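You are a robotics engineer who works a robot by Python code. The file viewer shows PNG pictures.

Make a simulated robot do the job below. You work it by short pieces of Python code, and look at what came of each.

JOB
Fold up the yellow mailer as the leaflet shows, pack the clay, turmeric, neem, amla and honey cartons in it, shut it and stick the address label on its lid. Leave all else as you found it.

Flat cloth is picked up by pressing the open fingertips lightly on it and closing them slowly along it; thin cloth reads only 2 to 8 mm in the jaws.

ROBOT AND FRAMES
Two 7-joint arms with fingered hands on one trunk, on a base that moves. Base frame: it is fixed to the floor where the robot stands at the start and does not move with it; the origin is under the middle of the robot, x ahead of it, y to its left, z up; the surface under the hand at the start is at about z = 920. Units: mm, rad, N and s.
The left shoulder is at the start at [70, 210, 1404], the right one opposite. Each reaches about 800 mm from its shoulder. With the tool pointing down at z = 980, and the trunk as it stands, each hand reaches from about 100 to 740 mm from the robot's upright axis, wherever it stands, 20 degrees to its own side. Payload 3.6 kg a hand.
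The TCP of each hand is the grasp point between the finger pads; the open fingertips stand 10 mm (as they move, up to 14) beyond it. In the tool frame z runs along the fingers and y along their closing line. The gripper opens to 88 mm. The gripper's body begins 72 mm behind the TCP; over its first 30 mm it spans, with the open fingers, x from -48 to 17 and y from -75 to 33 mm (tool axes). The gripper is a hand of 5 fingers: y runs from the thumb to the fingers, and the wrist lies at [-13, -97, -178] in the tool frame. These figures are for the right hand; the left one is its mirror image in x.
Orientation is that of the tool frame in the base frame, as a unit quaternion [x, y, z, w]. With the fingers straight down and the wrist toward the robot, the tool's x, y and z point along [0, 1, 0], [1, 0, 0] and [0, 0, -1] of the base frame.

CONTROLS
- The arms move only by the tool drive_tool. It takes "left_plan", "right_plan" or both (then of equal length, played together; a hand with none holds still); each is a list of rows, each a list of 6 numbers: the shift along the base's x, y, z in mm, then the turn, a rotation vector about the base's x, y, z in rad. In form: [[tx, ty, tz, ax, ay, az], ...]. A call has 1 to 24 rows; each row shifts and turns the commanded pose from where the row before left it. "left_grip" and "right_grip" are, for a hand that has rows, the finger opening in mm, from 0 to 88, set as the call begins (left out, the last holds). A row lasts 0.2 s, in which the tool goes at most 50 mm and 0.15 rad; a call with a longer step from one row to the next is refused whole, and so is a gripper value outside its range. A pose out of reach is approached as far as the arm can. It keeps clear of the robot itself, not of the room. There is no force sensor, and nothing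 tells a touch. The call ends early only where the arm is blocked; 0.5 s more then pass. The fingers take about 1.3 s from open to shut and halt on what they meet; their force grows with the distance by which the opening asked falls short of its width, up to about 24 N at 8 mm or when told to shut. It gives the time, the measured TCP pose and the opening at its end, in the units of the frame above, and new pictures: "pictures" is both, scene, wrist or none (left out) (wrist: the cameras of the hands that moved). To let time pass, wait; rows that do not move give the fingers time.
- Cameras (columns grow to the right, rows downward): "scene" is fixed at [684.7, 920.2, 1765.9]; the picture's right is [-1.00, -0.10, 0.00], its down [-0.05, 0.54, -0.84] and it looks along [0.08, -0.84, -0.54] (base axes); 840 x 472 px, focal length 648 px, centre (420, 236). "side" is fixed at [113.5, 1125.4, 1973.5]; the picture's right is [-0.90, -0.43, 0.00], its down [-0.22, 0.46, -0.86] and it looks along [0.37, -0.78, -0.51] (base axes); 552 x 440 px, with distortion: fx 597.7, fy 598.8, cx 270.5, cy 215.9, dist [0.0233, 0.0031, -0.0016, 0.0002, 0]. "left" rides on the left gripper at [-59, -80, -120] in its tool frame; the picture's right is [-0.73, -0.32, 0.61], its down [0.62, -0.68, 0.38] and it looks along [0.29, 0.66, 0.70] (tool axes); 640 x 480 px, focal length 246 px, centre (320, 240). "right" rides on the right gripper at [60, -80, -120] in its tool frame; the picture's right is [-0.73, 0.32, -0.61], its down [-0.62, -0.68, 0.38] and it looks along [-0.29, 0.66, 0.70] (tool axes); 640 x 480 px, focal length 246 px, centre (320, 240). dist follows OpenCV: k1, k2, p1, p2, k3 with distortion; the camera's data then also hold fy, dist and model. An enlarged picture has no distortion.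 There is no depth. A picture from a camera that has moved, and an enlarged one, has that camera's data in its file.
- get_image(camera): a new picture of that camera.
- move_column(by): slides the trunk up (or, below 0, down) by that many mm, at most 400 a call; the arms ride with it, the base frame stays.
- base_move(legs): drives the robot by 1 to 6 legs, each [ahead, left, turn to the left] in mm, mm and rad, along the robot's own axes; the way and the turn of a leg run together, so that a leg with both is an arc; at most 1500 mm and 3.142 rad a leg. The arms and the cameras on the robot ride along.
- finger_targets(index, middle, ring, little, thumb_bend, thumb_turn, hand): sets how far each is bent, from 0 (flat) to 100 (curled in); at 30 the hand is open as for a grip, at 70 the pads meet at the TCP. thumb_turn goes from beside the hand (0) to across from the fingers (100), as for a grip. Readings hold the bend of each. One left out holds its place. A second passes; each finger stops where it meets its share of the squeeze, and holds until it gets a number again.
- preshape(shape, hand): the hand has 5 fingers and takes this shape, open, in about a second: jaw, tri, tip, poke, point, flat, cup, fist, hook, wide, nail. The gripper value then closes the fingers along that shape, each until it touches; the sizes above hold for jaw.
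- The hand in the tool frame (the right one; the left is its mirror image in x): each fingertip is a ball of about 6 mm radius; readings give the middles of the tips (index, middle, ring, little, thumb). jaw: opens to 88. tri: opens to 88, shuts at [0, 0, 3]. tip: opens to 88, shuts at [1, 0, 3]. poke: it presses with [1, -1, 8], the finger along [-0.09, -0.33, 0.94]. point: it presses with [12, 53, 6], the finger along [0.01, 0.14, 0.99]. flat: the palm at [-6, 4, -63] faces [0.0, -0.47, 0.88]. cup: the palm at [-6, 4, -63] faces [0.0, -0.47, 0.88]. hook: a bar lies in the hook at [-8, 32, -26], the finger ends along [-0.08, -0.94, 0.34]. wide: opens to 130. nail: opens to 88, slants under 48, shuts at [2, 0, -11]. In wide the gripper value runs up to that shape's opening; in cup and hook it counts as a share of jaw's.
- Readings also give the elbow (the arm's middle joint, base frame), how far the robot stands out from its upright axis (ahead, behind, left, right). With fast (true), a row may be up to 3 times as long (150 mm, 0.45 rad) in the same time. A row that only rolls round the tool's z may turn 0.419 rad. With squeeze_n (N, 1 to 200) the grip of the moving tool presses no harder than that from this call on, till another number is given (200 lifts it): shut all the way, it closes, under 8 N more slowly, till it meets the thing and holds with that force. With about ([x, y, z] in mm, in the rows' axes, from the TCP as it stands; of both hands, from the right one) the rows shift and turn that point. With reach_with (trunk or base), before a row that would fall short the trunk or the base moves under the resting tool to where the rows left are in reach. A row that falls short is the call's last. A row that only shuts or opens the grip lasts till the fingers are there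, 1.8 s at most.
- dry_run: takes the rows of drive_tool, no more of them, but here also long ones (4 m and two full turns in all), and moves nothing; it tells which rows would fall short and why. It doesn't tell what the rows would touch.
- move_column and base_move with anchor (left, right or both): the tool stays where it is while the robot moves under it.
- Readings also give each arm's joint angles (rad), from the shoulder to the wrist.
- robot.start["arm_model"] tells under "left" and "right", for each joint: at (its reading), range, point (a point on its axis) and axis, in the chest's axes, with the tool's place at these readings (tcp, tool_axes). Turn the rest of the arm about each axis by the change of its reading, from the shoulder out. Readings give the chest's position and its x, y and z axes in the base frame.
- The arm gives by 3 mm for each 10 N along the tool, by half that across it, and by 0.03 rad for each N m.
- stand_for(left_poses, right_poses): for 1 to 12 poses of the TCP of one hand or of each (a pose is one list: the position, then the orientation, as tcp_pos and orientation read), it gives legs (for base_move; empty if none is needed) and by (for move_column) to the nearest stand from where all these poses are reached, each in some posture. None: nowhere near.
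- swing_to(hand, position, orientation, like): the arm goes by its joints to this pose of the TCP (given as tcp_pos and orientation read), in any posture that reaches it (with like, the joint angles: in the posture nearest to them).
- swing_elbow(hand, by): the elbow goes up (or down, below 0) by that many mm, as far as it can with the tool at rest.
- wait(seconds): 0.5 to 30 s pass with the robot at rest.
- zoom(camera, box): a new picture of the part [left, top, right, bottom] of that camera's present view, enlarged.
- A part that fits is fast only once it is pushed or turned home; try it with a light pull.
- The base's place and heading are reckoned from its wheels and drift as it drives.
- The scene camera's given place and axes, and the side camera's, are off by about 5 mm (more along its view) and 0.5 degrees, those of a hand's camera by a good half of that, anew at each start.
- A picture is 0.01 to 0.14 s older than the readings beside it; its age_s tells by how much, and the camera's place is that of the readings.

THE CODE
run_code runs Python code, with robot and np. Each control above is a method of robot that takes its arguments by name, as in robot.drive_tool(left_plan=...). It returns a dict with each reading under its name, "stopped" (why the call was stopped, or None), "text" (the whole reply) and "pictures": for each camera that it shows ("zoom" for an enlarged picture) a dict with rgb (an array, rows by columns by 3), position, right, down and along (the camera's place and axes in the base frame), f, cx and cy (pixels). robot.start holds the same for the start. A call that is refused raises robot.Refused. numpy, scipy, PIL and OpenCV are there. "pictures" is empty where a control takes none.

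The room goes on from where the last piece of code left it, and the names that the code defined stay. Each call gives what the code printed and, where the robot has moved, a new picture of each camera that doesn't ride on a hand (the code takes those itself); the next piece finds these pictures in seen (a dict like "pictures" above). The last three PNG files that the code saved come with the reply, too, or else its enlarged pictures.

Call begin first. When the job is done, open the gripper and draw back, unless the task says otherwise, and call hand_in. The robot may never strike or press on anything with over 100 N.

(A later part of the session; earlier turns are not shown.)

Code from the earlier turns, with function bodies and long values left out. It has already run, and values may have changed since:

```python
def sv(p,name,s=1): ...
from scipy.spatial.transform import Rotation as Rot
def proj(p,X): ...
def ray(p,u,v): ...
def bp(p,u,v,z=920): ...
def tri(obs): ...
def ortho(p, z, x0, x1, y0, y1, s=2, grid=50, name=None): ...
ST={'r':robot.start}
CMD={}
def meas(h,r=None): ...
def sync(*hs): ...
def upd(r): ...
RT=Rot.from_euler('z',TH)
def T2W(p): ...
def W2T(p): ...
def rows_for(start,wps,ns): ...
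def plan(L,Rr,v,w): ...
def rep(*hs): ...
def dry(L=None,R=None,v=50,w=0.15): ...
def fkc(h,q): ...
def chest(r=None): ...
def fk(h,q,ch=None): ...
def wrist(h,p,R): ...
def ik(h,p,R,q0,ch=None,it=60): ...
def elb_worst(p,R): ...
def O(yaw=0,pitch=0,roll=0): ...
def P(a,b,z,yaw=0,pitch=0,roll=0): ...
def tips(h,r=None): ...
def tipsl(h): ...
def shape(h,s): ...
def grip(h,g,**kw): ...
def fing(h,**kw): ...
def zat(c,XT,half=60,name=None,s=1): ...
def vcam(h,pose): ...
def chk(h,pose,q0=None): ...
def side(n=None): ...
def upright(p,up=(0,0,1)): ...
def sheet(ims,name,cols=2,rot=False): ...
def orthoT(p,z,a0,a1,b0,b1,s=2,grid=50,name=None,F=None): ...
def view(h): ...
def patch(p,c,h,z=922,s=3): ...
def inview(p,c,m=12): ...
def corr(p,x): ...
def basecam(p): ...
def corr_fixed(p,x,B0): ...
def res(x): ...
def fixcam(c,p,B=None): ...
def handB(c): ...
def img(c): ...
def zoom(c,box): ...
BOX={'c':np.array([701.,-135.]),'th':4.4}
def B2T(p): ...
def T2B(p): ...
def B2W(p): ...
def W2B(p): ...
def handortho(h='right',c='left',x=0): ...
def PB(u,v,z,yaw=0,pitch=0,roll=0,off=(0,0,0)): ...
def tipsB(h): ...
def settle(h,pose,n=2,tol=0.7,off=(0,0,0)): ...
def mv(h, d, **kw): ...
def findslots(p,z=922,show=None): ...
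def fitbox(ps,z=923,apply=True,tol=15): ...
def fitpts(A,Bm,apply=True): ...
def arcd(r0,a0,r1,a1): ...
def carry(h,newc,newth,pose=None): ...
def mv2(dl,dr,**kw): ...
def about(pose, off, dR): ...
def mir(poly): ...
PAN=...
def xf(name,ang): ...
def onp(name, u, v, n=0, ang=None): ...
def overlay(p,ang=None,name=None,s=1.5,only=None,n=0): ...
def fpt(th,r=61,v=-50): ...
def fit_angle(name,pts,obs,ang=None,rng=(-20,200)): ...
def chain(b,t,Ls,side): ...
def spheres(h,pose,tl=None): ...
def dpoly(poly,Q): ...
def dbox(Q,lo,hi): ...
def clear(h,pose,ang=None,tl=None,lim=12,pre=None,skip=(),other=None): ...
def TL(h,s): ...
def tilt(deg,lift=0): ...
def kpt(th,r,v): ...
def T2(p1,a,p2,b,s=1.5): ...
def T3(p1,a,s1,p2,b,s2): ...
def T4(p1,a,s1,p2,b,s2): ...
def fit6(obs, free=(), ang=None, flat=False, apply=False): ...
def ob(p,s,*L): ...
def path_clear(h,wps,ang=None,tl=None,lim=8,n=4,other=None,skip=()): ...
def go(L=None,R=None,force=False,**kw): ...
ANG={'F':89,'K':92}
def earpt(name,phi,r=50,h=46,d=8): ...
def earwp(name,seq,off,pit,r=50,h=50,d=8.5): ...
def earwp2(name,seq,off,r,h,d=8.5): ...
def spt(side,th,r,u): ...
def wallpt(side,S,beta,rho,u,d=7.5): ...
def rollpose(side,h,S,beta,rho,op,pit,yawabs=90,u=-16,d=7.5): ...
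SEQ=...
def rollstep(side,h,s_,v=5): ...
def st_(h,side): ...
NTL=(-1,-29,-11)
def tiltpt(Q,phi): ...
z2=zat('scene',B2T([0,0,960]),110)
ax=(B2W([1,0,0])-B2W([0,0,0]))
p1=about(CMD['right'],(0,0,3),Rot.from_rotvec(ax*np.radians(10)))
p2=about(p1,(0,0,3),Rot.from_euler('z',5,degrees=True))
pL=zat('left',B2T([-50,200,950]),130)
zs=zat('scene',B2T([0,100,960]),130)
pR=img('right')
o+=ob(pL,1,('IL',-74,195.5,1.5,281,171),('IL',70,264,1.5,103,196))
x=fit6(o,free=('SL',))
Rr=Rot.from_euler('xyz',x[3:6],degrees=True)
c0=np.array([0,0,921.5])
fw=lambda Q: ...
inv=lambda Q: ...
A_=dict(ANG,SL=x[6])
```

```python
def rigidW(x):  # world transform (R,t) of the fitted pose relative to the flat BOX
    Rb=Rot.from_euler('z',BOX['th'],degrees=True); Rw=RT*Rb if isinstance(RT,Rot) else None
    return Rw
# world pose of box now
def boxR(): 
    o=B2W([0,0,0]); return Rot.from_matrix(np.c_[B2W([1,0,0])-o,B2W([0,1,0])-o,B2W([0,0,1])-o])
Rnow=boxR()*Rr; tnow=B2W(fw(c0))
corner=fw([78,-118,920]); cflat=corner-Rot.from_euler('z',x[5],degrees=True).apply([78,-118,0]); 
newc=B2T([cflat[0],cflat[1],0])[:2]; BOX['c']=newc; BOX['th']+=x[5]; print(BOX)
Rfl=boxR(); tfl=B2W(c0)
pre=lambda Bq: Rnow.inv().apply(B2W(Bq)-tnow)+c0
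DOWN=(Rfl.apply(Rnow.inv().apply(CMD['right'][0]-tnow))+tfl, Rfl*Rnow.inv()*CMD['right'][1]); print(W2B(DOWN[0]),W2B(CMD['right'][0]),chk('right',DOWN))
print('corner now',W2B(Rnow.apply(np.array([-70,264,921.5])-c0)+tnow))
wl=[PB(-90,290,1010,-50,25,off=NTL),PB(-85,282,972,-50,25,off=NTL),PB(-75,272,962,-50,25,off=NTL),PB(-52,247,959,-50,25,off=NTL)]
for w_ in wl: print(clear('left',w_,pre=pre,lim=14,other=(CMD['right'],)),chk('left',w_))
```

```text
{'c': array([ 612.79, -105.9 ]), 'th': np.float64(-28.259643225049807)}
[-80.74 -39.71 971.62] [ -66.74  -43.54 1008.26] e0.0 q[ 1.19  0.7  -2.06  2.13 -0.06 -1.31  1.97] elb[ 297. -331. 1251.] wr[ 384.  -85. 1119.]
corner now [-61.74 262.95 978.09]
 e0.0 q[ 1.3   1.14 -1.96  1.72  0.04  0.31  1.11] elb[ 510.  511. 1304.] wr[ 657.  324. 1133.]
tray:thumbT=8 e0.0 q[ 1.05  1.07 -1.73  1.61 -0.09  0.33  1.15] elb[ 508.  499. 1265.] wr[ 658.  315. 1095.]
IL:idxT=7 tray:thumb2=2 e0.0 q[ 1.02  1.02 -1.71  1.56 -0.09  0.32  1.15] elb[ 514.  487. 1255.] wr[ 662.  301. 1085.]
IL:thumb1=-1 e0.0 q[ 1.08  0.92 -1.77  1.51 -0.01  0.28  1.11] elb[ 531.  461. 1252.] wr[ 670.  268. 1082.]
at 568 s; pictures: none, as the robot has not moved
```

```python
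wl=[PB(-92,290,1015,-50,25,off=NTL),PB(-86,283,976,-50,25,off=NTL),PB(-74,272,967,-50,25,off=NTL),PB(-54,252,962,-50,25,off=NTL)]
for w_ in wl: print(clear('left',w_,pre=pre,lim=14,other=(CMD['right'],)))
go(L=wl[0],quiet=True); go(L=wl[1:3],v=12); 
a=zat('scene',B2T([-50,250,965]),50); b=img('left')
go(L=wl[3],v=8); upd(robot.wait(seconds=0.5)); print(tipsB('left').round(1))
c=zat('scene',B2T([-50,250,965]),50); d=img('left'); sheet([a,b,c,d],'a.png')
```

```text
tray:thumbT=12
IL:thumbT=11 tray:thumb2=7
IL:thumb1=1
L t572 T [682.3 138.6 968.3] err [-1.3 -0.  -1. ] rot [-0.3 -0.   0. ] g 46.0 elbT [ 517.  480. 1270.] q [ 1.12  1.03 -1.84  1.58  0.12  0.32  0.97]
L t573 T [690.  111.  964.4] err [-1.9 -0.6  0.1] rot [-0.3 -0.   0. ] g 46.1 elbT [ 530.  464. 1260.] q [ 1.12  0.95 -1.83  1.54  0.13  0.29  0.99]
[[ -19.9  211.3  986.8]
 [ -42.3  247.5  999.7]
 [ -35.4  260.6 1004.9]
 [ -29.7  269.8 1008. ]
 [ -55.7  251.6  961.5]]
at 574 s; pictures: scene, side, a.png
```

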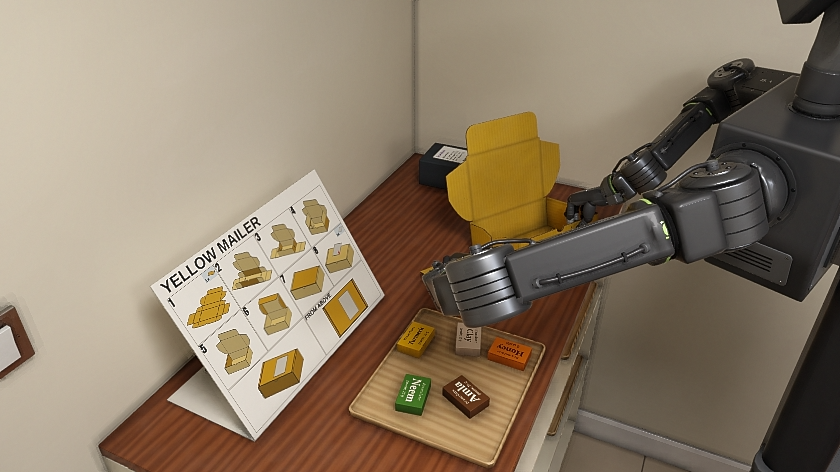

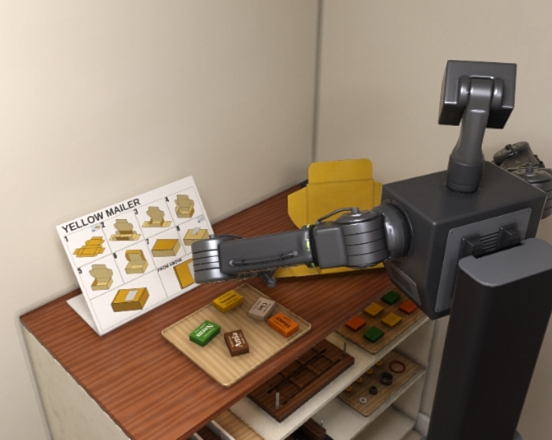

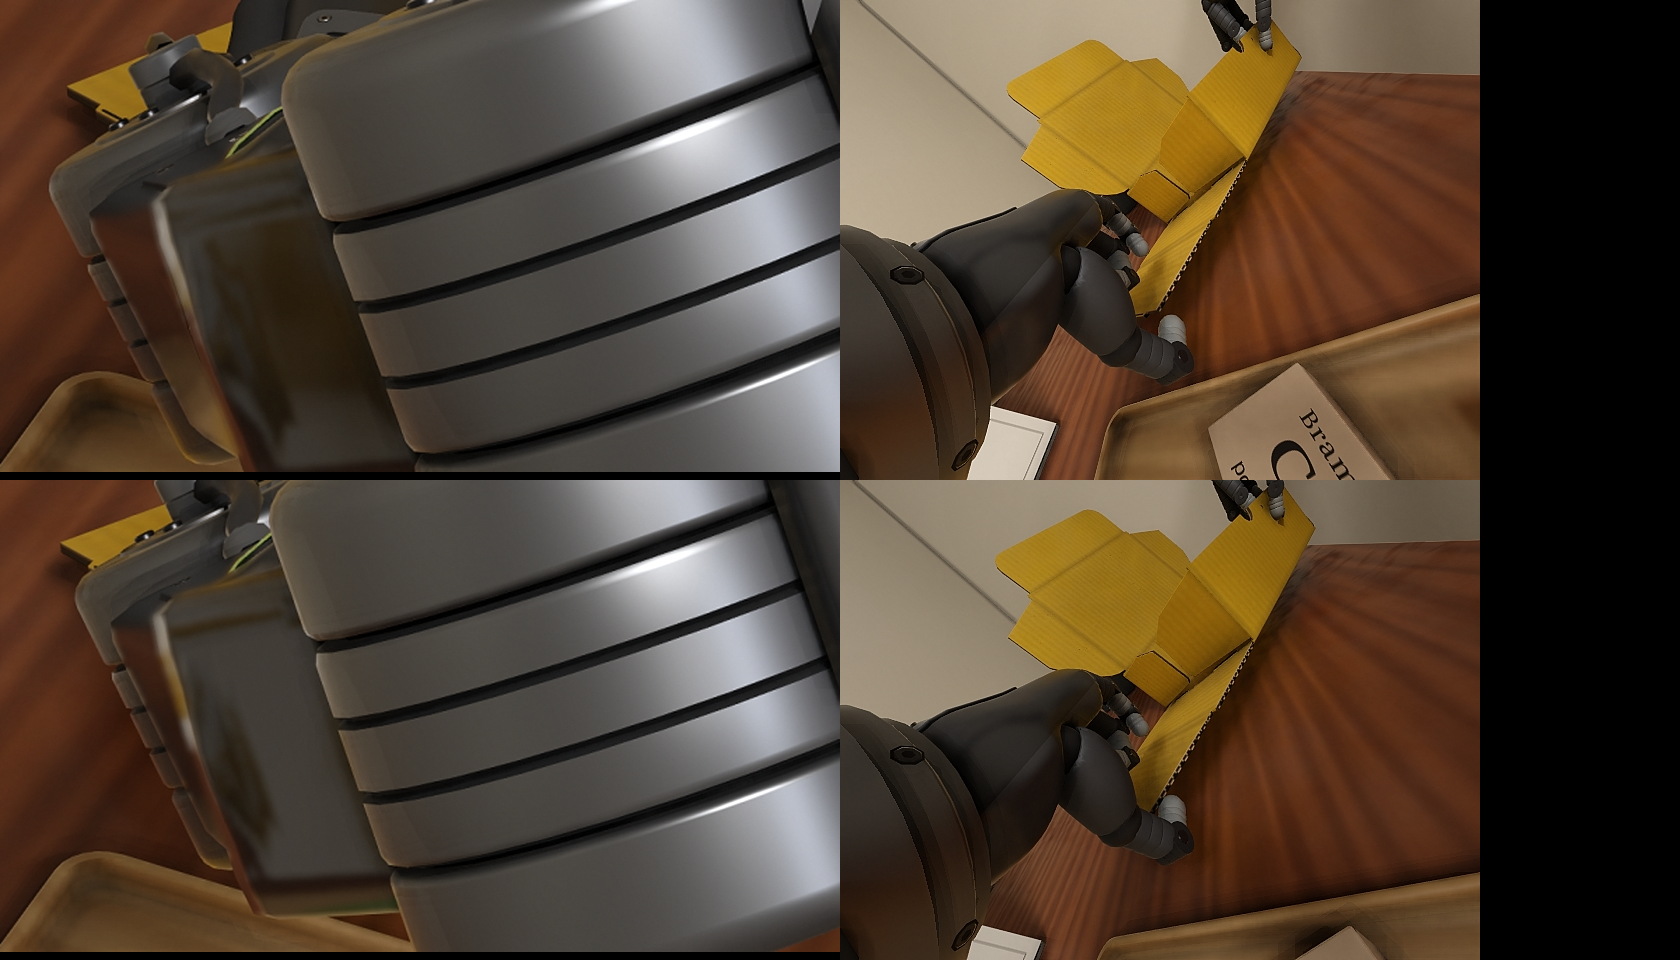

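```python
wl=PB(-58,253,937,-50,25,off=NTL); print(clear('left',wl,dict(ANG,SL=10),lim=14))
go(L=wl,R=DOWN,v=5,w=0.035); upd(robot.wait(seconds=0.4))
a=img('left'); 
grip('right',35,squeeze_n=200); upd(robot.wait(seconds=0.5))
pL=img('left'); pR=img('right'); ANG['SL']=10
sheet([a,overlay(pL,s=1),overlay(pR,s=1),zat('scene',B2T([0,0,960]),130)],'a.png')
```

```text
IL:thumb2=-3 table:thumbT=10 tray:thumb1=1
L t576 T [688.7 115.  938.1] err [-0.1  0.7 -1.2] rot [-0.5 -0.1  0.1] g 46.4 elbT [ 524.  460. 1240.] q [ 1.03  0.92 -1.78  1.46  0.14  0.32  0.93]
R t576 T [ 523.4 -103.6  971.2] err [ 0.5 -1.  -0.4] rot [-0.1  0.2 -0.1] g 0.0 elbT [ 299. -334. 1253.] q [ 1.21  0.69 -2.07  2.15 -0.05 -1.32  1.97]
Traceback (most recent call last):
  File "code103", line 2, in <module>
    go(L=wl,R=DOWN,v=5,w=0.035); upd(robot.wait(seconds=0.4))
                                     ~~~~~~~~~~^^^^^^^^^^^^^
Refused: 0.4 is not a number from 0.5 to 30
at 576 s; pictures: scene, side
```

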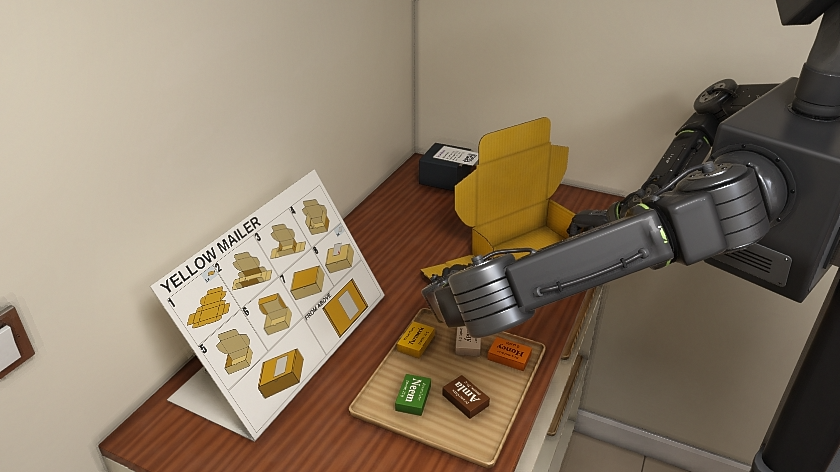

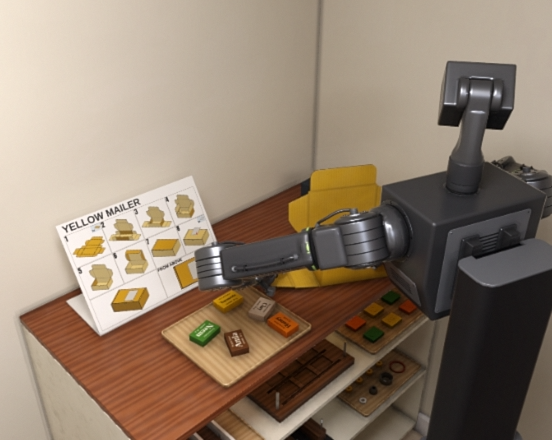

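```python
def wait(s=0.5): return upd(robot.wait(seconds=s))
a=img('left'); 
grip('right',35,squeeze_n=200); wait()
pL=img('left'); pR=img('right'); ANG['SL']=10
sheet([a,overlay(pL,s=1),overlay(pR,s=1),zat('scene',B2T([0,0,960]),130)],'a.png')
```

```text
at 578 s; pictures: scene, side, a.png
```

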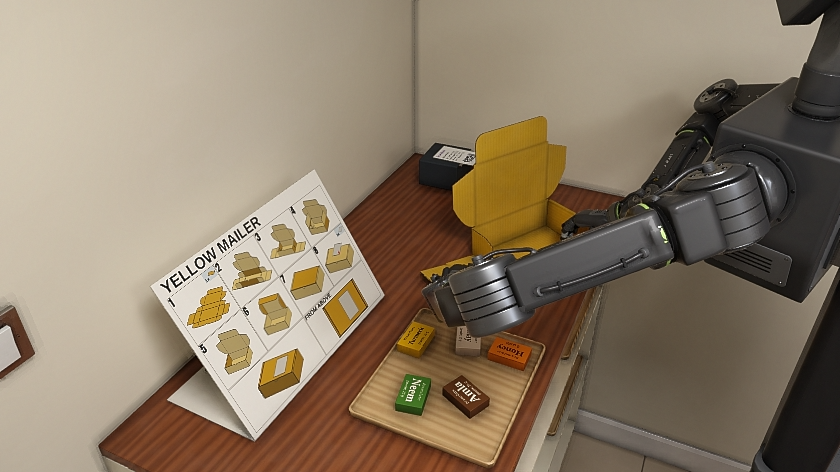

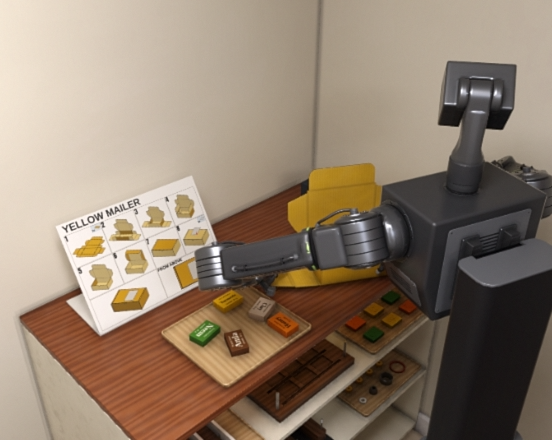

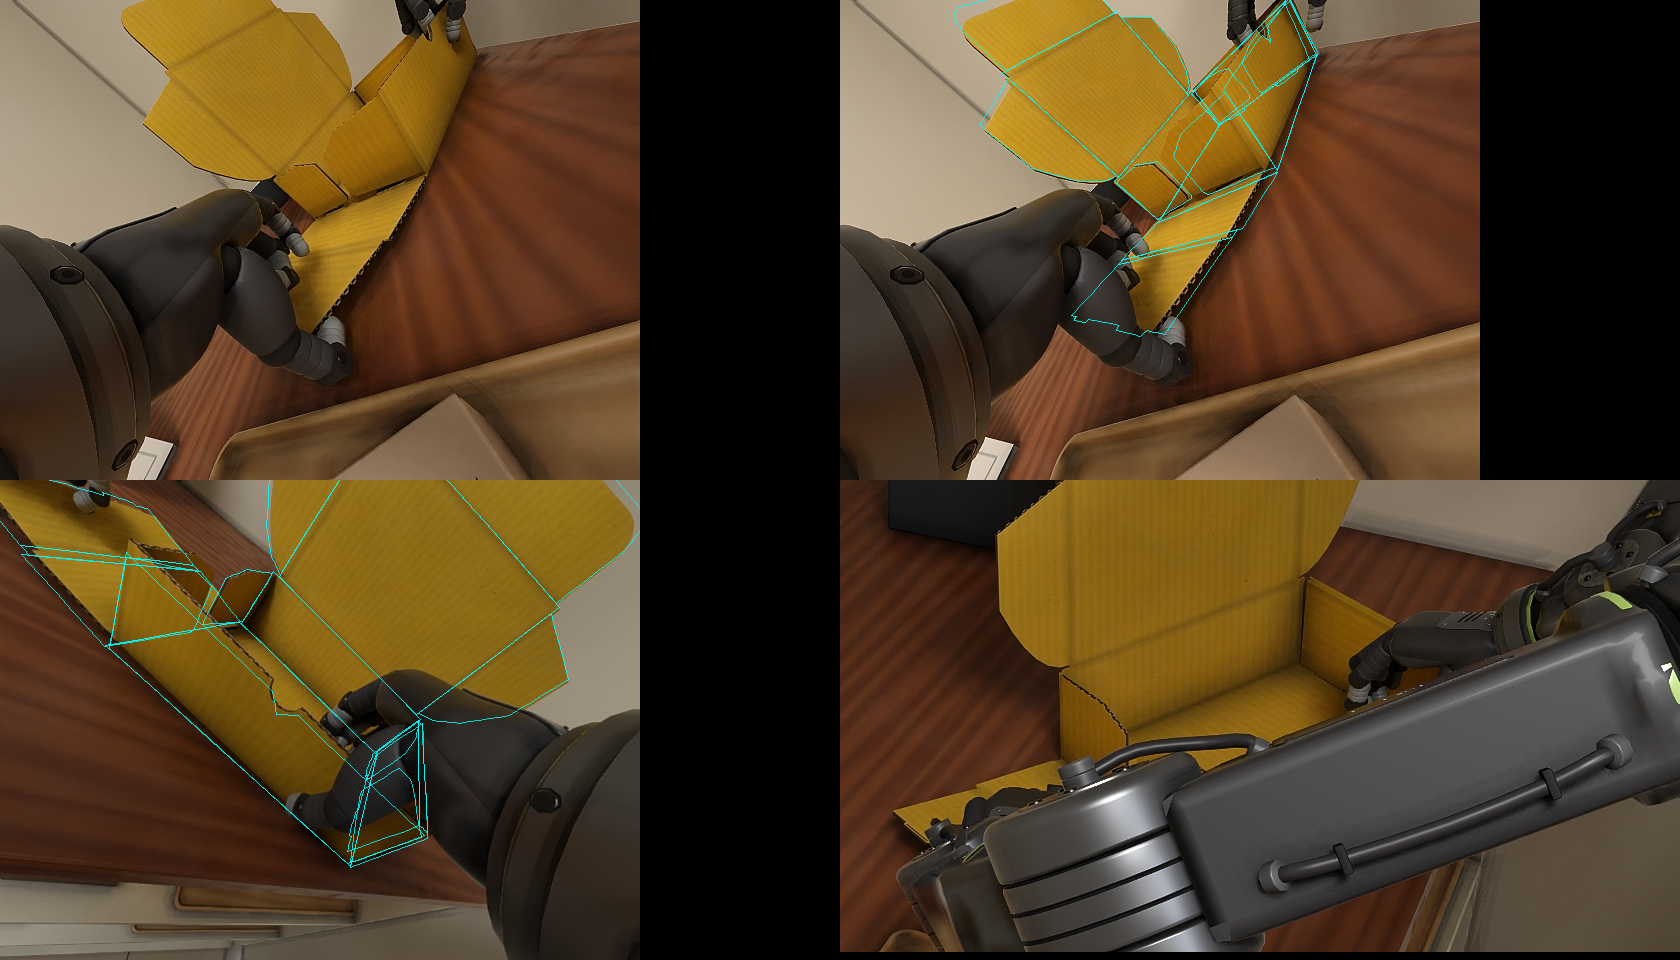

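```python
mv('right',[0,0,55],v=20,quiet=True)
wr=[PB(-45,-55,1040,35,6),PB(-8,-42,1035,70,-1)]; path_clear('right',wr,tl=TL('right',80),other=(CMD['left'],),lim=14)
go(R=wr,rg=80); ST['right_op']=80
wr=PB(-8,-42,945,70,-1); path_clear('right',[wr],lim=14)
pR=img('right'); pL=img('left'); sheet([overlay(pL,s=1),overlay(pR,s=1)],'a.png')
```

```text
0  | e0.0 q[ 1.59  0.85 -2.14  2.15  0.4  -0.79  1.44] elb[ 279. -364. 1346.] wr[ 434. -159. 1207.]
1  | e0.0 q[ 1.85  0.59 -2.45  1.76  1.91 -0.2  -0.24] elb[ 335. -322. 1409.] wr[ 524. -211. 1215.]
R t582 T [ 586.4 -141.1 1032.9] err [ 0.6 -2.  -2.1] rot [-0.2  0.2  0.1] g 80.0 elbT [ 325. -335. 1395.] q [ 1.8   0.64 -2.37  1.76  1.76 -0.27 -0.15]
0 1.00[base:midT=11 table:midT=14] | e0.2 q[ 1.55  0.56 -2.35  1.57  1.74 -0.15 -0.23] elb[ 347. -316. 1333.] wr[ 524. -211. 1125.]
at 582 s; pictures: scene, side, a.png
```

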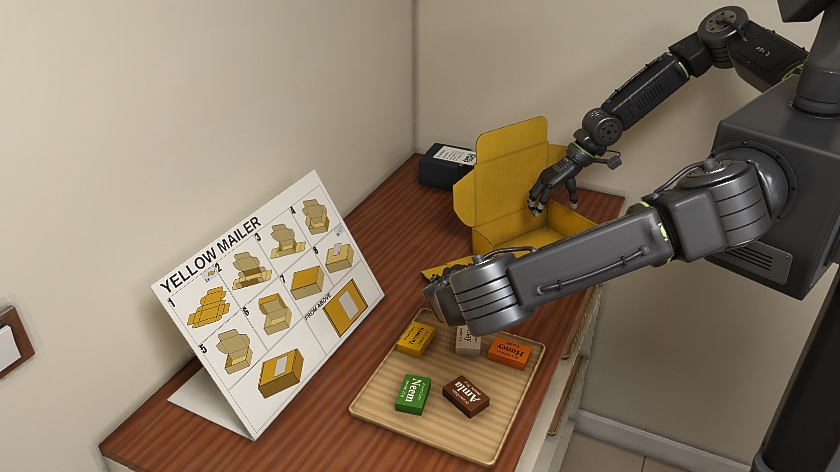

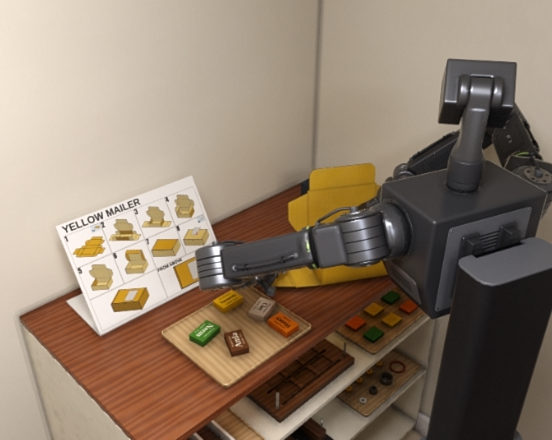

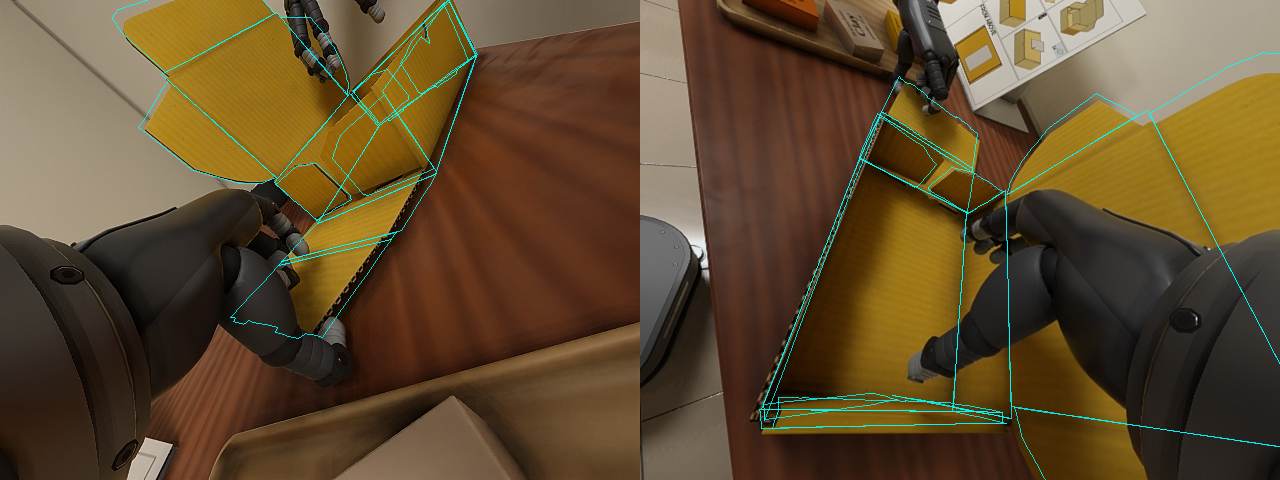

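```python
wr=PB(-8,-42,945,70,-1); go(R=wr,v=25,quiet=True); settle('right',wr); mv('right',[0,0,-18.5],v=5); print(tipsB('right').round(1))
pR=zat('right',B2T([0,60,940]),130); pL=zat('left',B2T([-30,120,950]),130); sheet([overlay(pL,s=1),overlay(pR,s=1)],'a.png'); sheet([pL,pR],'b.png')
```

```text
R t586 T [ 585.  -141.1  932.6] err [-1.2 -3.3  5.3] rot [ 0.5 -0.8  0. ] g 78.8 elbT [ 323. -331. 1294.] q [ 1.39  0.64 -2.13  1.55  1.54 -0.26 -0.19]
[[  2.9   0.4 929.1]
 [ 16.5  -4.  929.8]
 [ 29.9  -8.7 931.6]
 [ 40.9 -15.8 945.8]
 [-23.9 -88.7 930.2]]
at 586 s; pictures: scene, side, a.png, b.png
```

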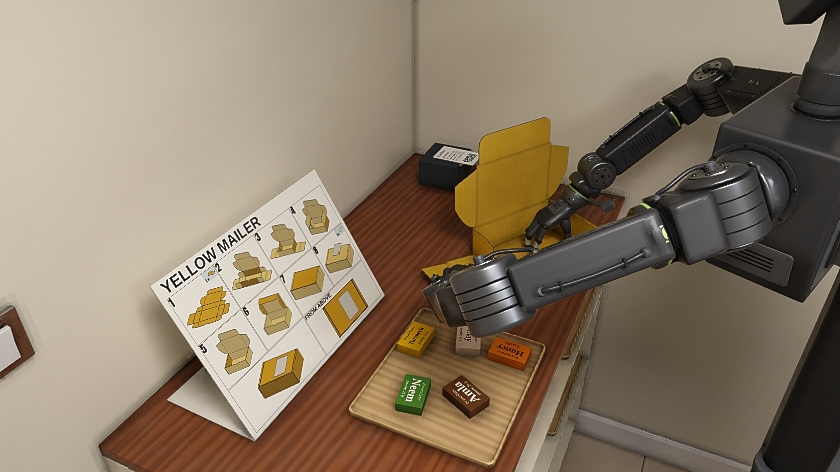

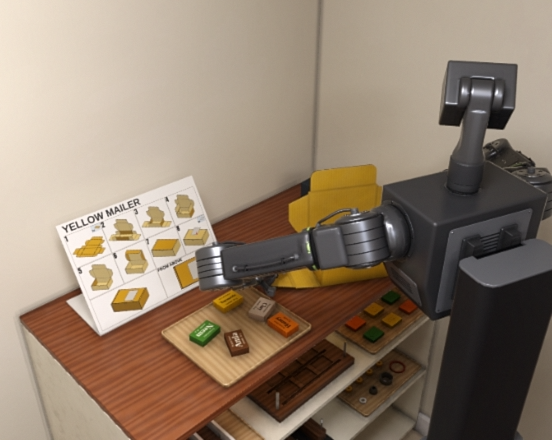

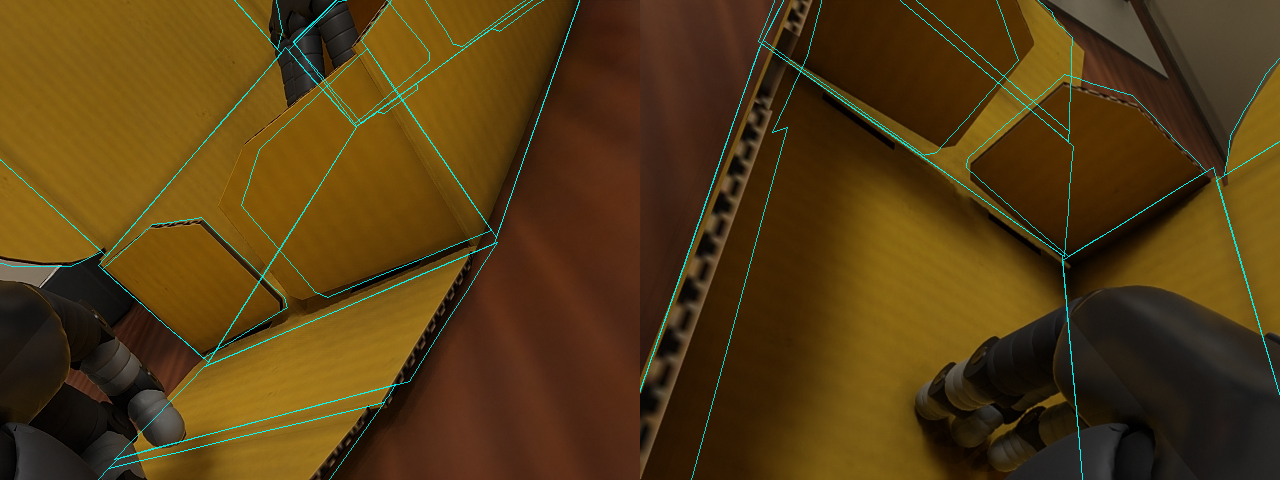

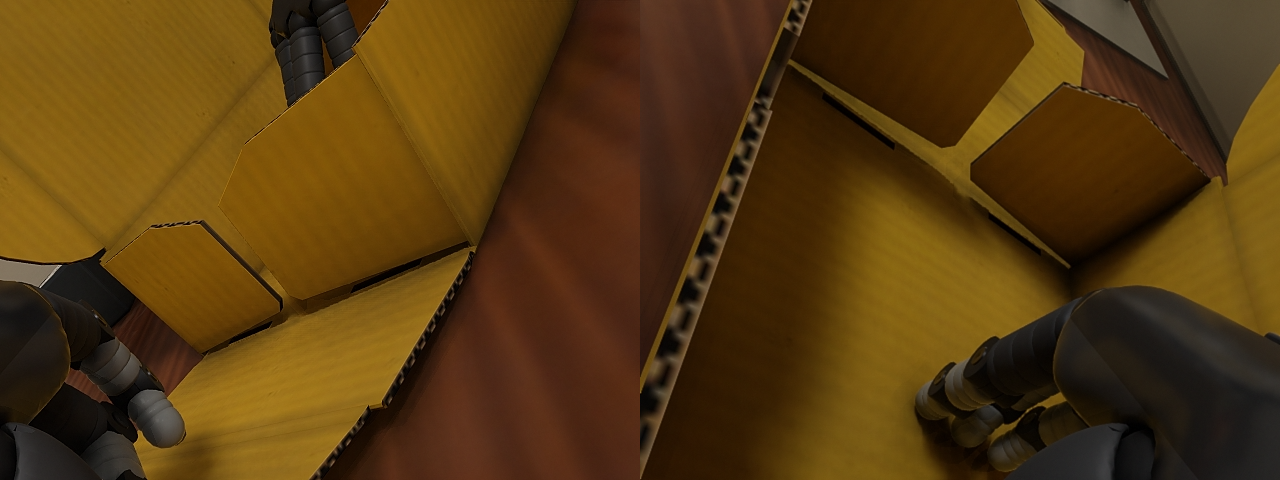

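```python
o=ob(pL,1,('F',-77,118,0,476,248),('F',-147,116,0,357,48),('K',148,116,0,102,262),('K',77,117,0,203,353))+ob(pR,1,('base',75.5,114,1.5,430,266),('K',148,116,0,571,179),('base',-56,111.3,1.5,183,95),('base',-24,111.3,1.5,254,147),('base',56,111.3,1.5,400,252))
x=fit6(o,free=('F','K'),flat=True,apply=True)
print(tipsB('left').round(1))
arc=[(12,135,-50),(22,135,-52),(35,134,-55),(50,133,-58),(65,131,-58),(78,130,-58),(87,129,-58)]
for th,r_,yw in arc:
    ps=PB(*spt('L',th,r_,-56),yw,25,off=NTL); print(th,clear('left',ps,dict(ANG,SL=th+4),lim=8,other=(CMD['right'],)),chk('left',ps))
```

```text
shift [-0.6 -1.6  0. ] rpy [ 0.  -0.  -2.2] {'F': 86.9, 'K': 87.5} res [1.8 0.3 0.7 3.8 1.8 2.3 0.1 0.4 0.4]
{'c': array([ 611.46, -107.05]), 'th': np.float64(-30.410209609368664)}
[[-32.  214.7 960.5]
 [-55.9 250.1 973.3]
 [-49.6 263.5 978.5]
 [-44.2 272.9 981.7]
 [-68.9 253.3 934.9]]
12 IL:thumb2=-1 e0.0 q[ 1.13  0.88 -1.86  1.43  0.11  0.36  1.01] elb[ 538.  449. 1254.] wr[ 681.  270. 1072.]
22 IL:thumb2=1 e0.1 q[ 1.22  0.89 -1.92  1.49  0.09  0.36  1.06] elb[ 543.  451. 1272.] wr[ 683.  264. 1095.]
35 IL:thumbT=2 e0.0 q[ 1.32  0.89 -1.99  1.56  0.06  0.35  1.13] elb[ 550.  449. 1291.] wr[ 682.  251. 1121.]
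50 IL:thumbT=2 e0.1 q[ 1.43  0.87 -2.06  1.63  0.04  0.33  1.19] elb[ 558.  441. 1310.] wr[ 676.  230. 1146.]
65 IL:thumbT=2 e0.0 q[ 1.48  0.83 -2.08  1.71  0.07  0.23  1.21] elb[ 564.  430. 1321.] wr[ 661.  204. 1163.]
78 IL:thumbT=2 e0.1 q[ 1.5   0.78 -2.08  1.75  0.1   0.15  1.22] elb[ 570.  416. 1324.] wr[ 647.  179. 1171.]
87 IL:thumbT=2 e0.0 q[ 1.49  0.74 -2.07  1.77  0.13  0.1   1.21] elb[ 574.  405. 1323.] wr[ 637.  162. 1173.]
at 586 s; pictures: none, as the robot has not moved
```

```python
go(L=PB(*spt('L',5.5,135,-56),-50,25,off=NTL),v=4,quiet=True); wait(); print(tipsB('left')[4].round(1)); a=img('left')
go(L=[PB(*spt('L',th,r_,-55),yw,25,off=NTL) for th,r_,yw in arc[:4]],v=10); print(tipsB('left')[4].round(1)); ANG['SL']=54
pR=img('right'); pL=img('left'); sheet([a,overlay(pL,s=1),overlay(pR,s=1)],'a.png')
```

```text
[-57.6 253.3 933.4]
L t591 T [ 668.3   66.9 1026.8] err [-0.8  1.1  1.1] rot [-0.3 -0.3  0.3] g 46.5 elbT [ 556.  441. 1308.] q [ 1.41  0.89 -2.04  1.65  0.03  0.32  1.18]
[ -56.5  204.9 1023.7]
at 591 s; pictures: scene, side, a.png
```

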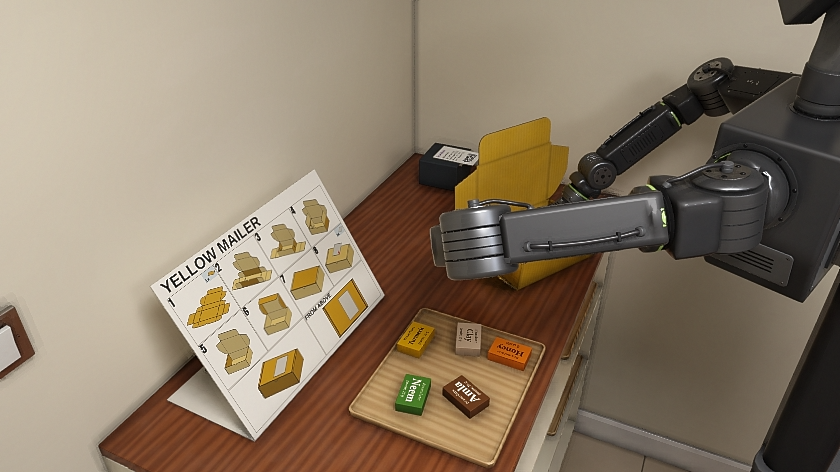

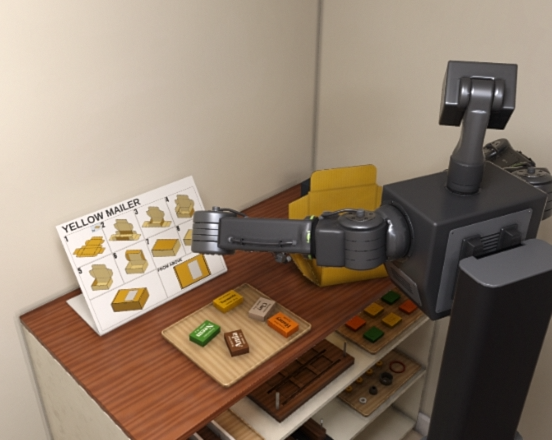

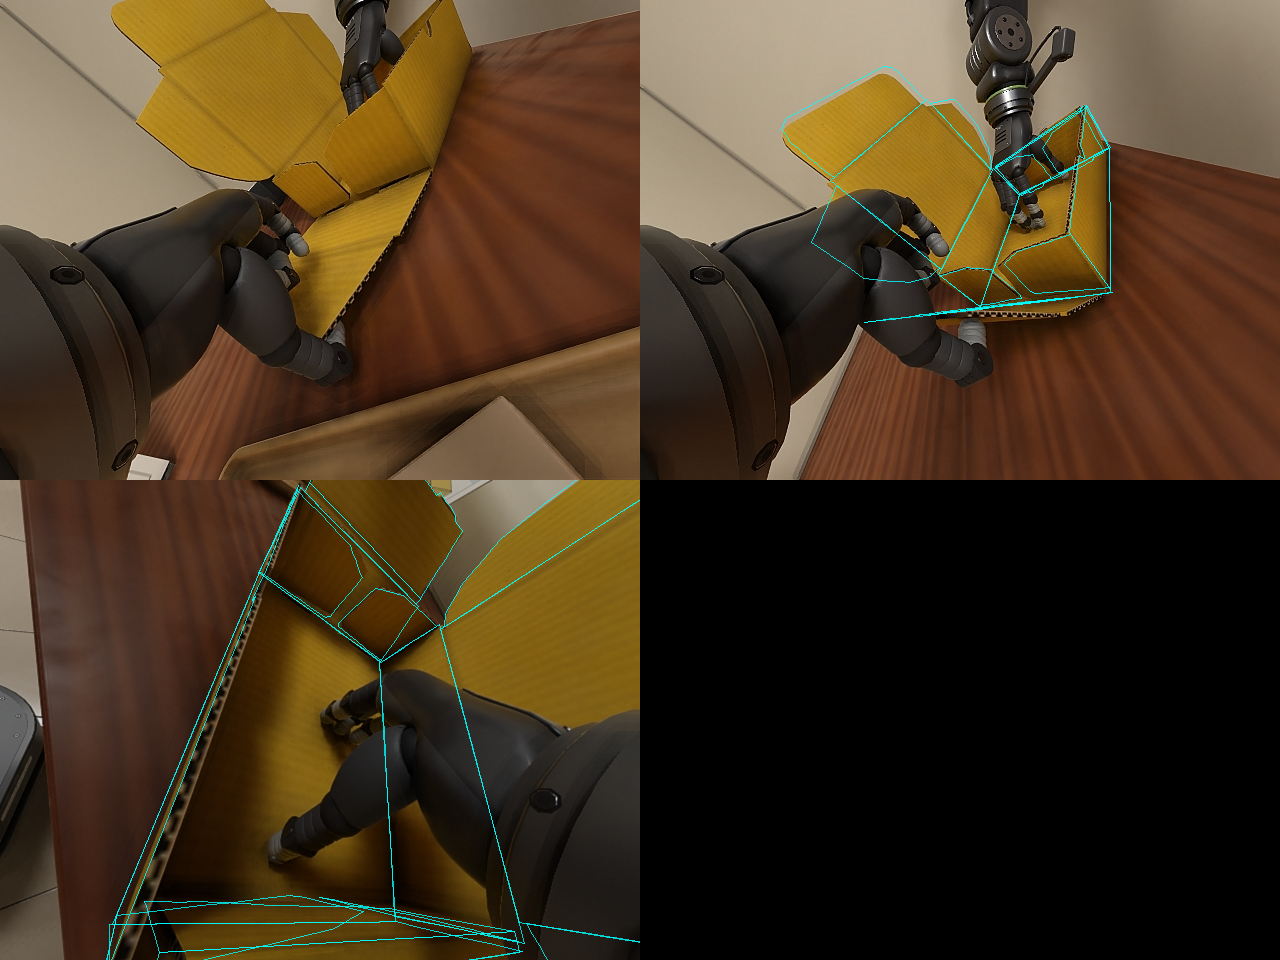

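```python
go(L=[PB(*spt('L',th,r_,-55),yw,25,off=NTL) for th,r_,yw in arc[4:]],v=10); ANG['SL']=90; a=overlay(img('left'),s=1); b=overlay(img('right'),s=1)
go(L=[PB(*spt('L',th,r_,-55),-58,25,off=NTL) for th,r_ in ((75,130),(60,132),(48,134),(41,138))],v=14); ANG['SL']=52; wait()
pR=img('right'); pL=img('left'); sheet([a,b,overlay(pL,s=1),overlay(pR,s=1)],'a.png')
```

```text
L t594 T [ 628.5   -1.3 1053.5] err [-0.8  0.8  0.9] rot [-0.1 -0.2  0.3] g 47.9 elbT [ 569.  407. 1322.] q [ 1.48  0.76 -2.05  1.78  0.06  0.09  1.26]
L t596 T [ 677.2   82.4 1016. ] err [-1.4  0.5  1.7] rot [-0.4 -0.2  0.3] g 46.1 elbT [ 550.  449. 1304.] q [ 1.38  0.9  -2.03  1.59  0.03  0.38  1.16]
at 596 s; pictures: scene, side, a.png
```

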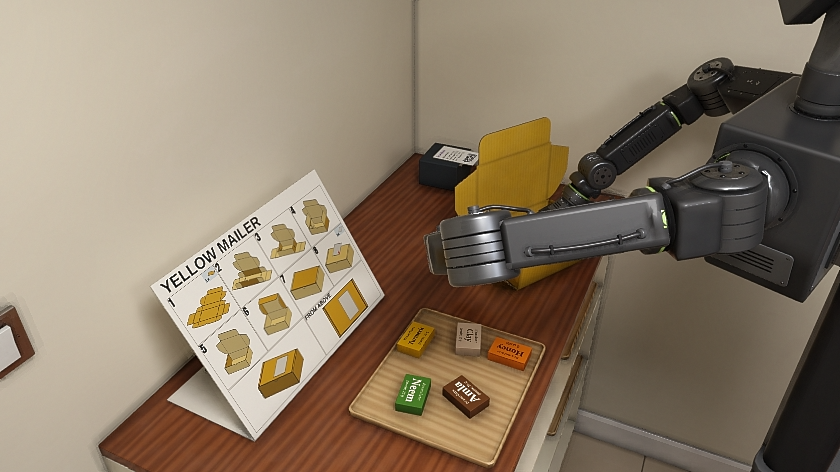

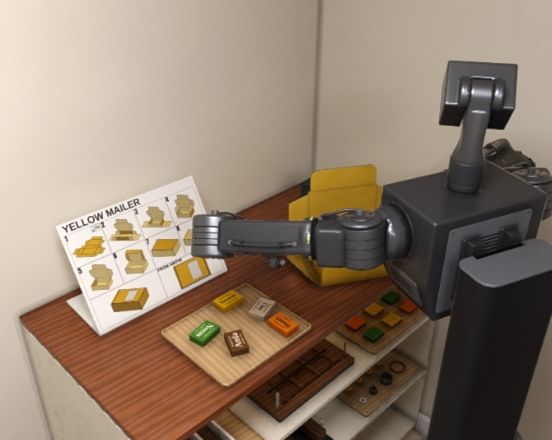

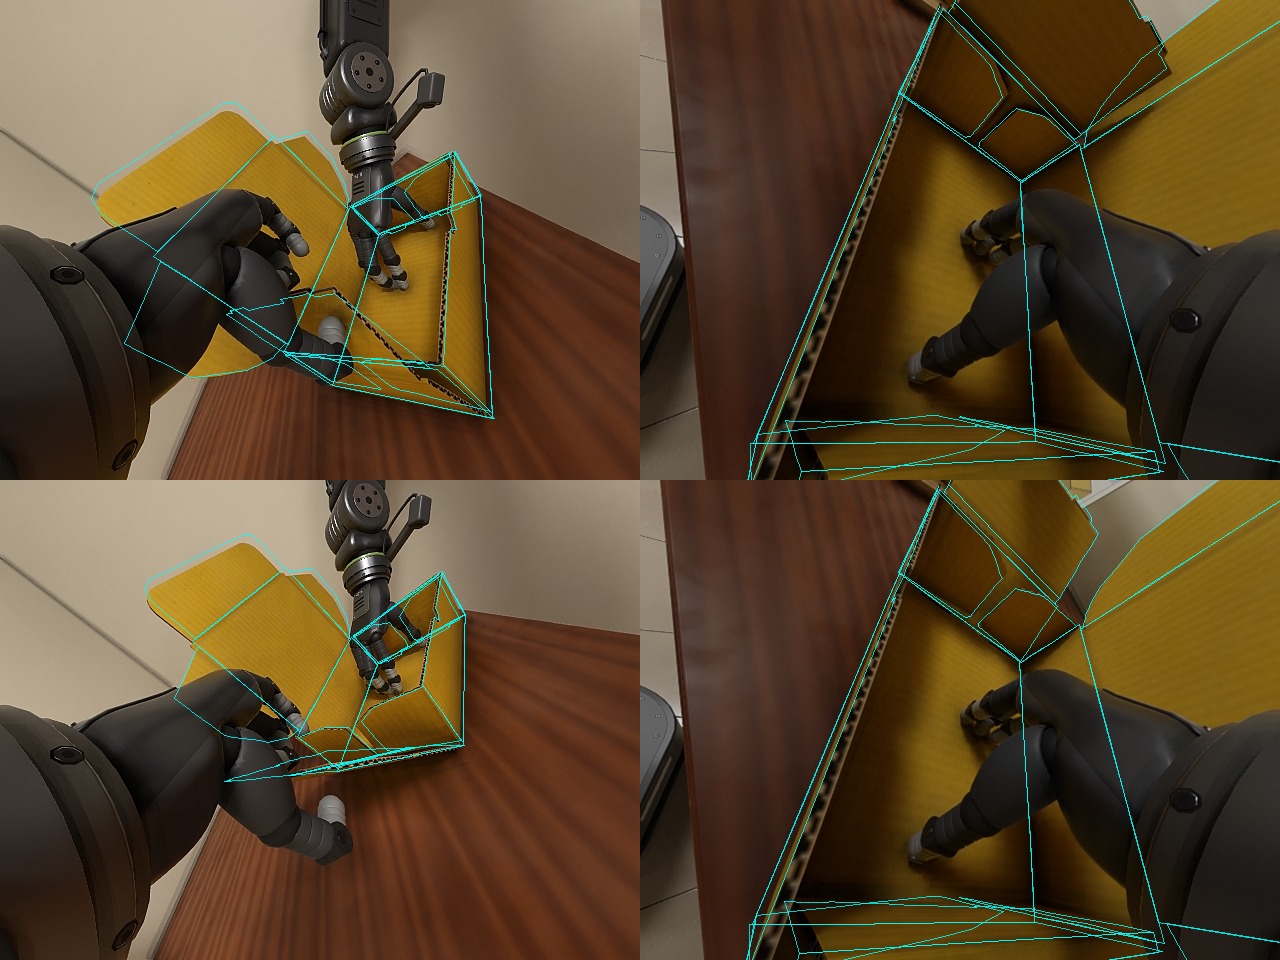

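```python
ps0,a0_=rollpose('L','left',*SEQ[0]); print(W2B(ps0[0]),W2B(CMD['left'][0]))
wl=[PB(*spt('L',40,165,-62),-55,22,off=NTL),PB(-60,275,1030,-48,12,off=(0,0,0))]
path_clear('left',wl,lim=12)
go(L=wl,v=25)
shape('left','jaw'); grip('left',58); ST['left_op']=58
wl=[(ps0[0]+B2W([-5,18,0])-B2W([0,0,0]),ps0[1]),ps0]; path_clear('left',wl,tl=TL('left',58),lim=12)
q=ST['r']['left_joint angles']
for s_ in SEQ:
    ps,a=rollpose('L','left',*s_); th=W2B(ps[0]+ps[1].apply(TL('left',s_[3])[4])); q,e,pts=ik('left',*ps,q)
    print(s_[:2],'thumb w,z',round(118.5-th[1],1),round(th[2]-921.5,1),clear('left',ps,a,tl=TL('left',s_[3]),lim=5,other=(CMD['right'],)),'| e%.0f'%e,q.round(1),W2T(pts[3]).round(0),W2T(pts[5]).round(0))
```

```text
[ -36.74  248.68 1001.12] [ -37.76  196.95 1014.32]
0 0.25[IL:mid2=-2] 0.50[IL:mid2=3] 0.75[IL:idxT=8] 1.00[IL:idxT=6] | e0.0 q[ 1.51  0.93 -2.14  1.64 -0.    0.34  1.26] elb[ 551.  459. 1326.] wr[ 686.  262. 1157.]
1 0.25[IL:idxT=3] | e0.1 q[ 1.78  0.95 -2.45  1.71 -0.08  0.25  1.47] elb[ 547.  467. 1373.] wr[ 685.  292. 1184.]
L t598 T [ 697.2  159.7 1031.7] err [-1.7 -0.8  1.7] rot [-0.1 -0.2  0.1] g 46.1 elbT [ 542.  470. 1376.] q [ 1.8   0.96 -2.46  1.72 -0.07  0.25  1.46]
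0  | e0.1 q[ 1.72  0.82 -2.46  1.62 -0.03  0.18  1.51] elb[ 565.  432. 1367.] wr[ 692.  264. 1164.]
1 0.25[IL:idx1=11] 0.50[IL:idx1=7] 0.75[IL:idx1=2] 1.00[IL:idx1=-2] | e0.2 q[ 1.72  0.78 -2.46  1.63 -0.01  0.14  1.53] elb[ 570.  421. 1367.] wr[ 687.  246. 1164.]
(42, 0) thumb w,z -154.8 73.0 IL:mid2=-7 | e0 [ 1.7  0.8 -2.5  1.6 -0.   0.1  1.5] [ 570.  421. 1367.] [ 687.  246. 1164.]
(52, 0) thumb w,z -141.0 87.2 IL:mid2=-6 | e0 [ 1.7  0.8 -2.4  1.7 -0.   0.2  1.5] [ 569.  422. 1371.] [ 687.  239. 1175.]
(65, 4) thumb w,z -119.0 102.6 IL:idx2=-8 | e0 [ 1.7  0.8 -2.4  1.6 -0.1  0.3  1.5] [ 573.  412. 1368.] [ 700.  223. 1185.]
(78, 8) thumb w,z -92.2 110.2 IL:idx2=-7 | e0 [ 1.6  0.7 -2.3  1.4 -0.1  0.6  1.4] [ 582.  385. 1356.] [ 726.  194. 1187.]
(90, 12) thumb w,z -61.7 109.3 IL:idx2=-1 | e0 [ 1.6  0.5 -2.2  1.2 -0.1  0.9  1.3] [ 589.  342. 1336.] [ 752.  155. 1181.]
(90, 30) thumb w,z -43.8 105.2 IL:midT=-1 | e0 [ 1.5  0.5 -2.2  1.1 -0.1  0.9  1.2] [ 590.  321. 1329.] [ 754.  133. 1176.]
(90, 50) thumb w,z -27.4 94.1 IL:midT=-1 | e0 [ 1.5  0.4 -2.2  1.1 -0.1  0.9  1.2] [ 589.  310. 1322.] [ 746.  118. 1165.]
(90, 70) thumb w,z -15.8 78.5 IL:midT=-1 | e0 [ 1.5  0.4 -2.2  1.1 -0.1  0.9  1.2] [ 588.  300. 1310.] [ 740.  108. 1150.]
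(90, 90) thumb w,z -9.2 60.4 SL:thumbT=1 TL:thumb2=5 IL:midT=-0 | e0 [ 1.4  0.4 -2.2  1.1 -0.1  0.9  1.2] [ 585.  291. 1296.] [ 737.  103. 1132.]
(90, 105) thumb w,z -9.1 52.1 SL:thumbT=1 IL:midT=-0 | e0 [ 1.5  0.3 -2.2  1.1 -0.1  0.8  1.3] [ 585.  281. 1303.] [ 730.   92. 1133.]
(90, 120) thumb w,z -8.4 45.7 SL:thumbT=0 IL:midT=-0 | e0 [ 1.5  0.3 -2.3  1.1 -0.2  0.8  1.3] [ 585.  268. 1312.] [ 722.   78. 1136.]
(90, 135) thumb w,z -9.2 36.7 SL:thumbT=1 IL:idxT=0 | e0 [ 1.5  0.3 -2.3  1.1 -0.2  0.7  1.4] [ 584.  260. 1312.] [ 719.   74. 1131.]
(90, 150) thumb w,z -8.9 28.4 SL:thumbT=1 IL:idxT=-0 | e0 [ 1.5  0.2 -2.3  1.1 -0.2  0.7  1.4] [ 583.  255. 1310.] [ 719.   72. 1126.]
(90, 165) thumb w,z -8.8 22.9 SL:thumbT=1 IL:idxT=0 | e0 [ 1.5  0.2 -2.4  1.1 -0.2  0.7  1.4] [ 582.  249. 1312.] [ 717.   69. 1125.]
(90, 180) thumb w,z -9.2 19.8 eFL:idxT=2 eKL:ringT=4 SL:thumbT=1 IL:idxT=0 | e0 [ 1.5  0.2 -2.4  1.1 -0.2  0.7  1.4] [ 581.  241. 1319.] [ 714.   64. 1127.]
at 600 s; pictures: scene, side
```

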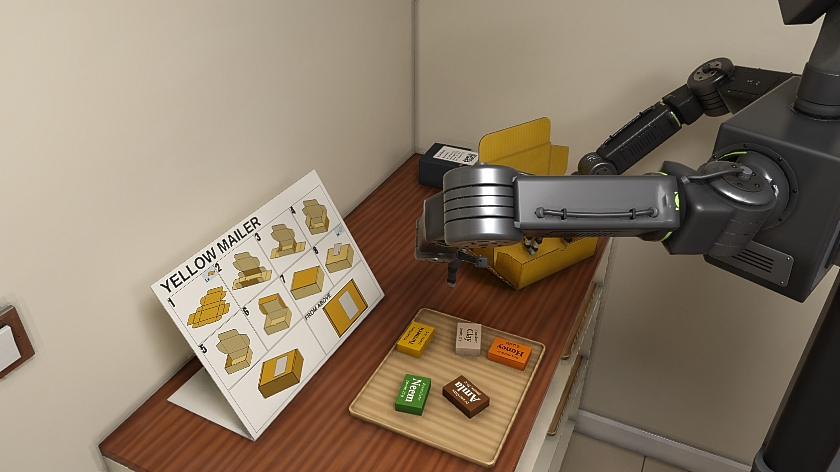

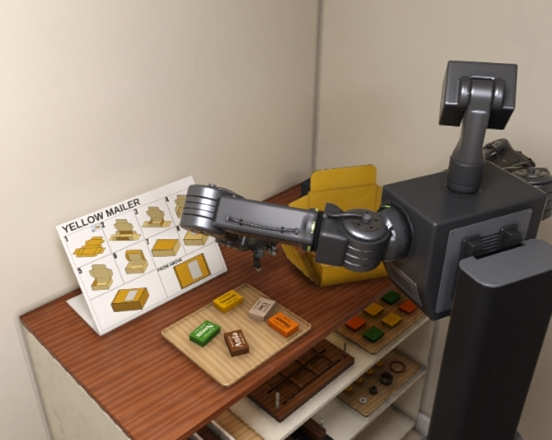

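```python
go(L=wl,v=12,quiet=True)
go(L=[rollpose('L','left',*s_)[0] for s_ in SEQ[1:5]],v=9,w=0.09); ANG.update(rollpose('L','left',*SEQ[4])[1])
pR=img('right'); pL=img('left'); sheet([overlay(pL,s=1),overlay(pR,s=1),zat('right',B2T([0,115,985]),90),zat('left',B2T([-40,115,985]),110)],'a.png')
```

```text
L t605 T [ 673.5   27.  1043.2] err [-1.1  0.2 -0.7] rot [-0.1  0.   0.2] g 58.5 elbT [ 589.  344. 1339.] q [ 1.57  0.55 -2.2   1.25 -0.09  0.86  1.26]
at 605 s; pictures: scene, side, a.png
```

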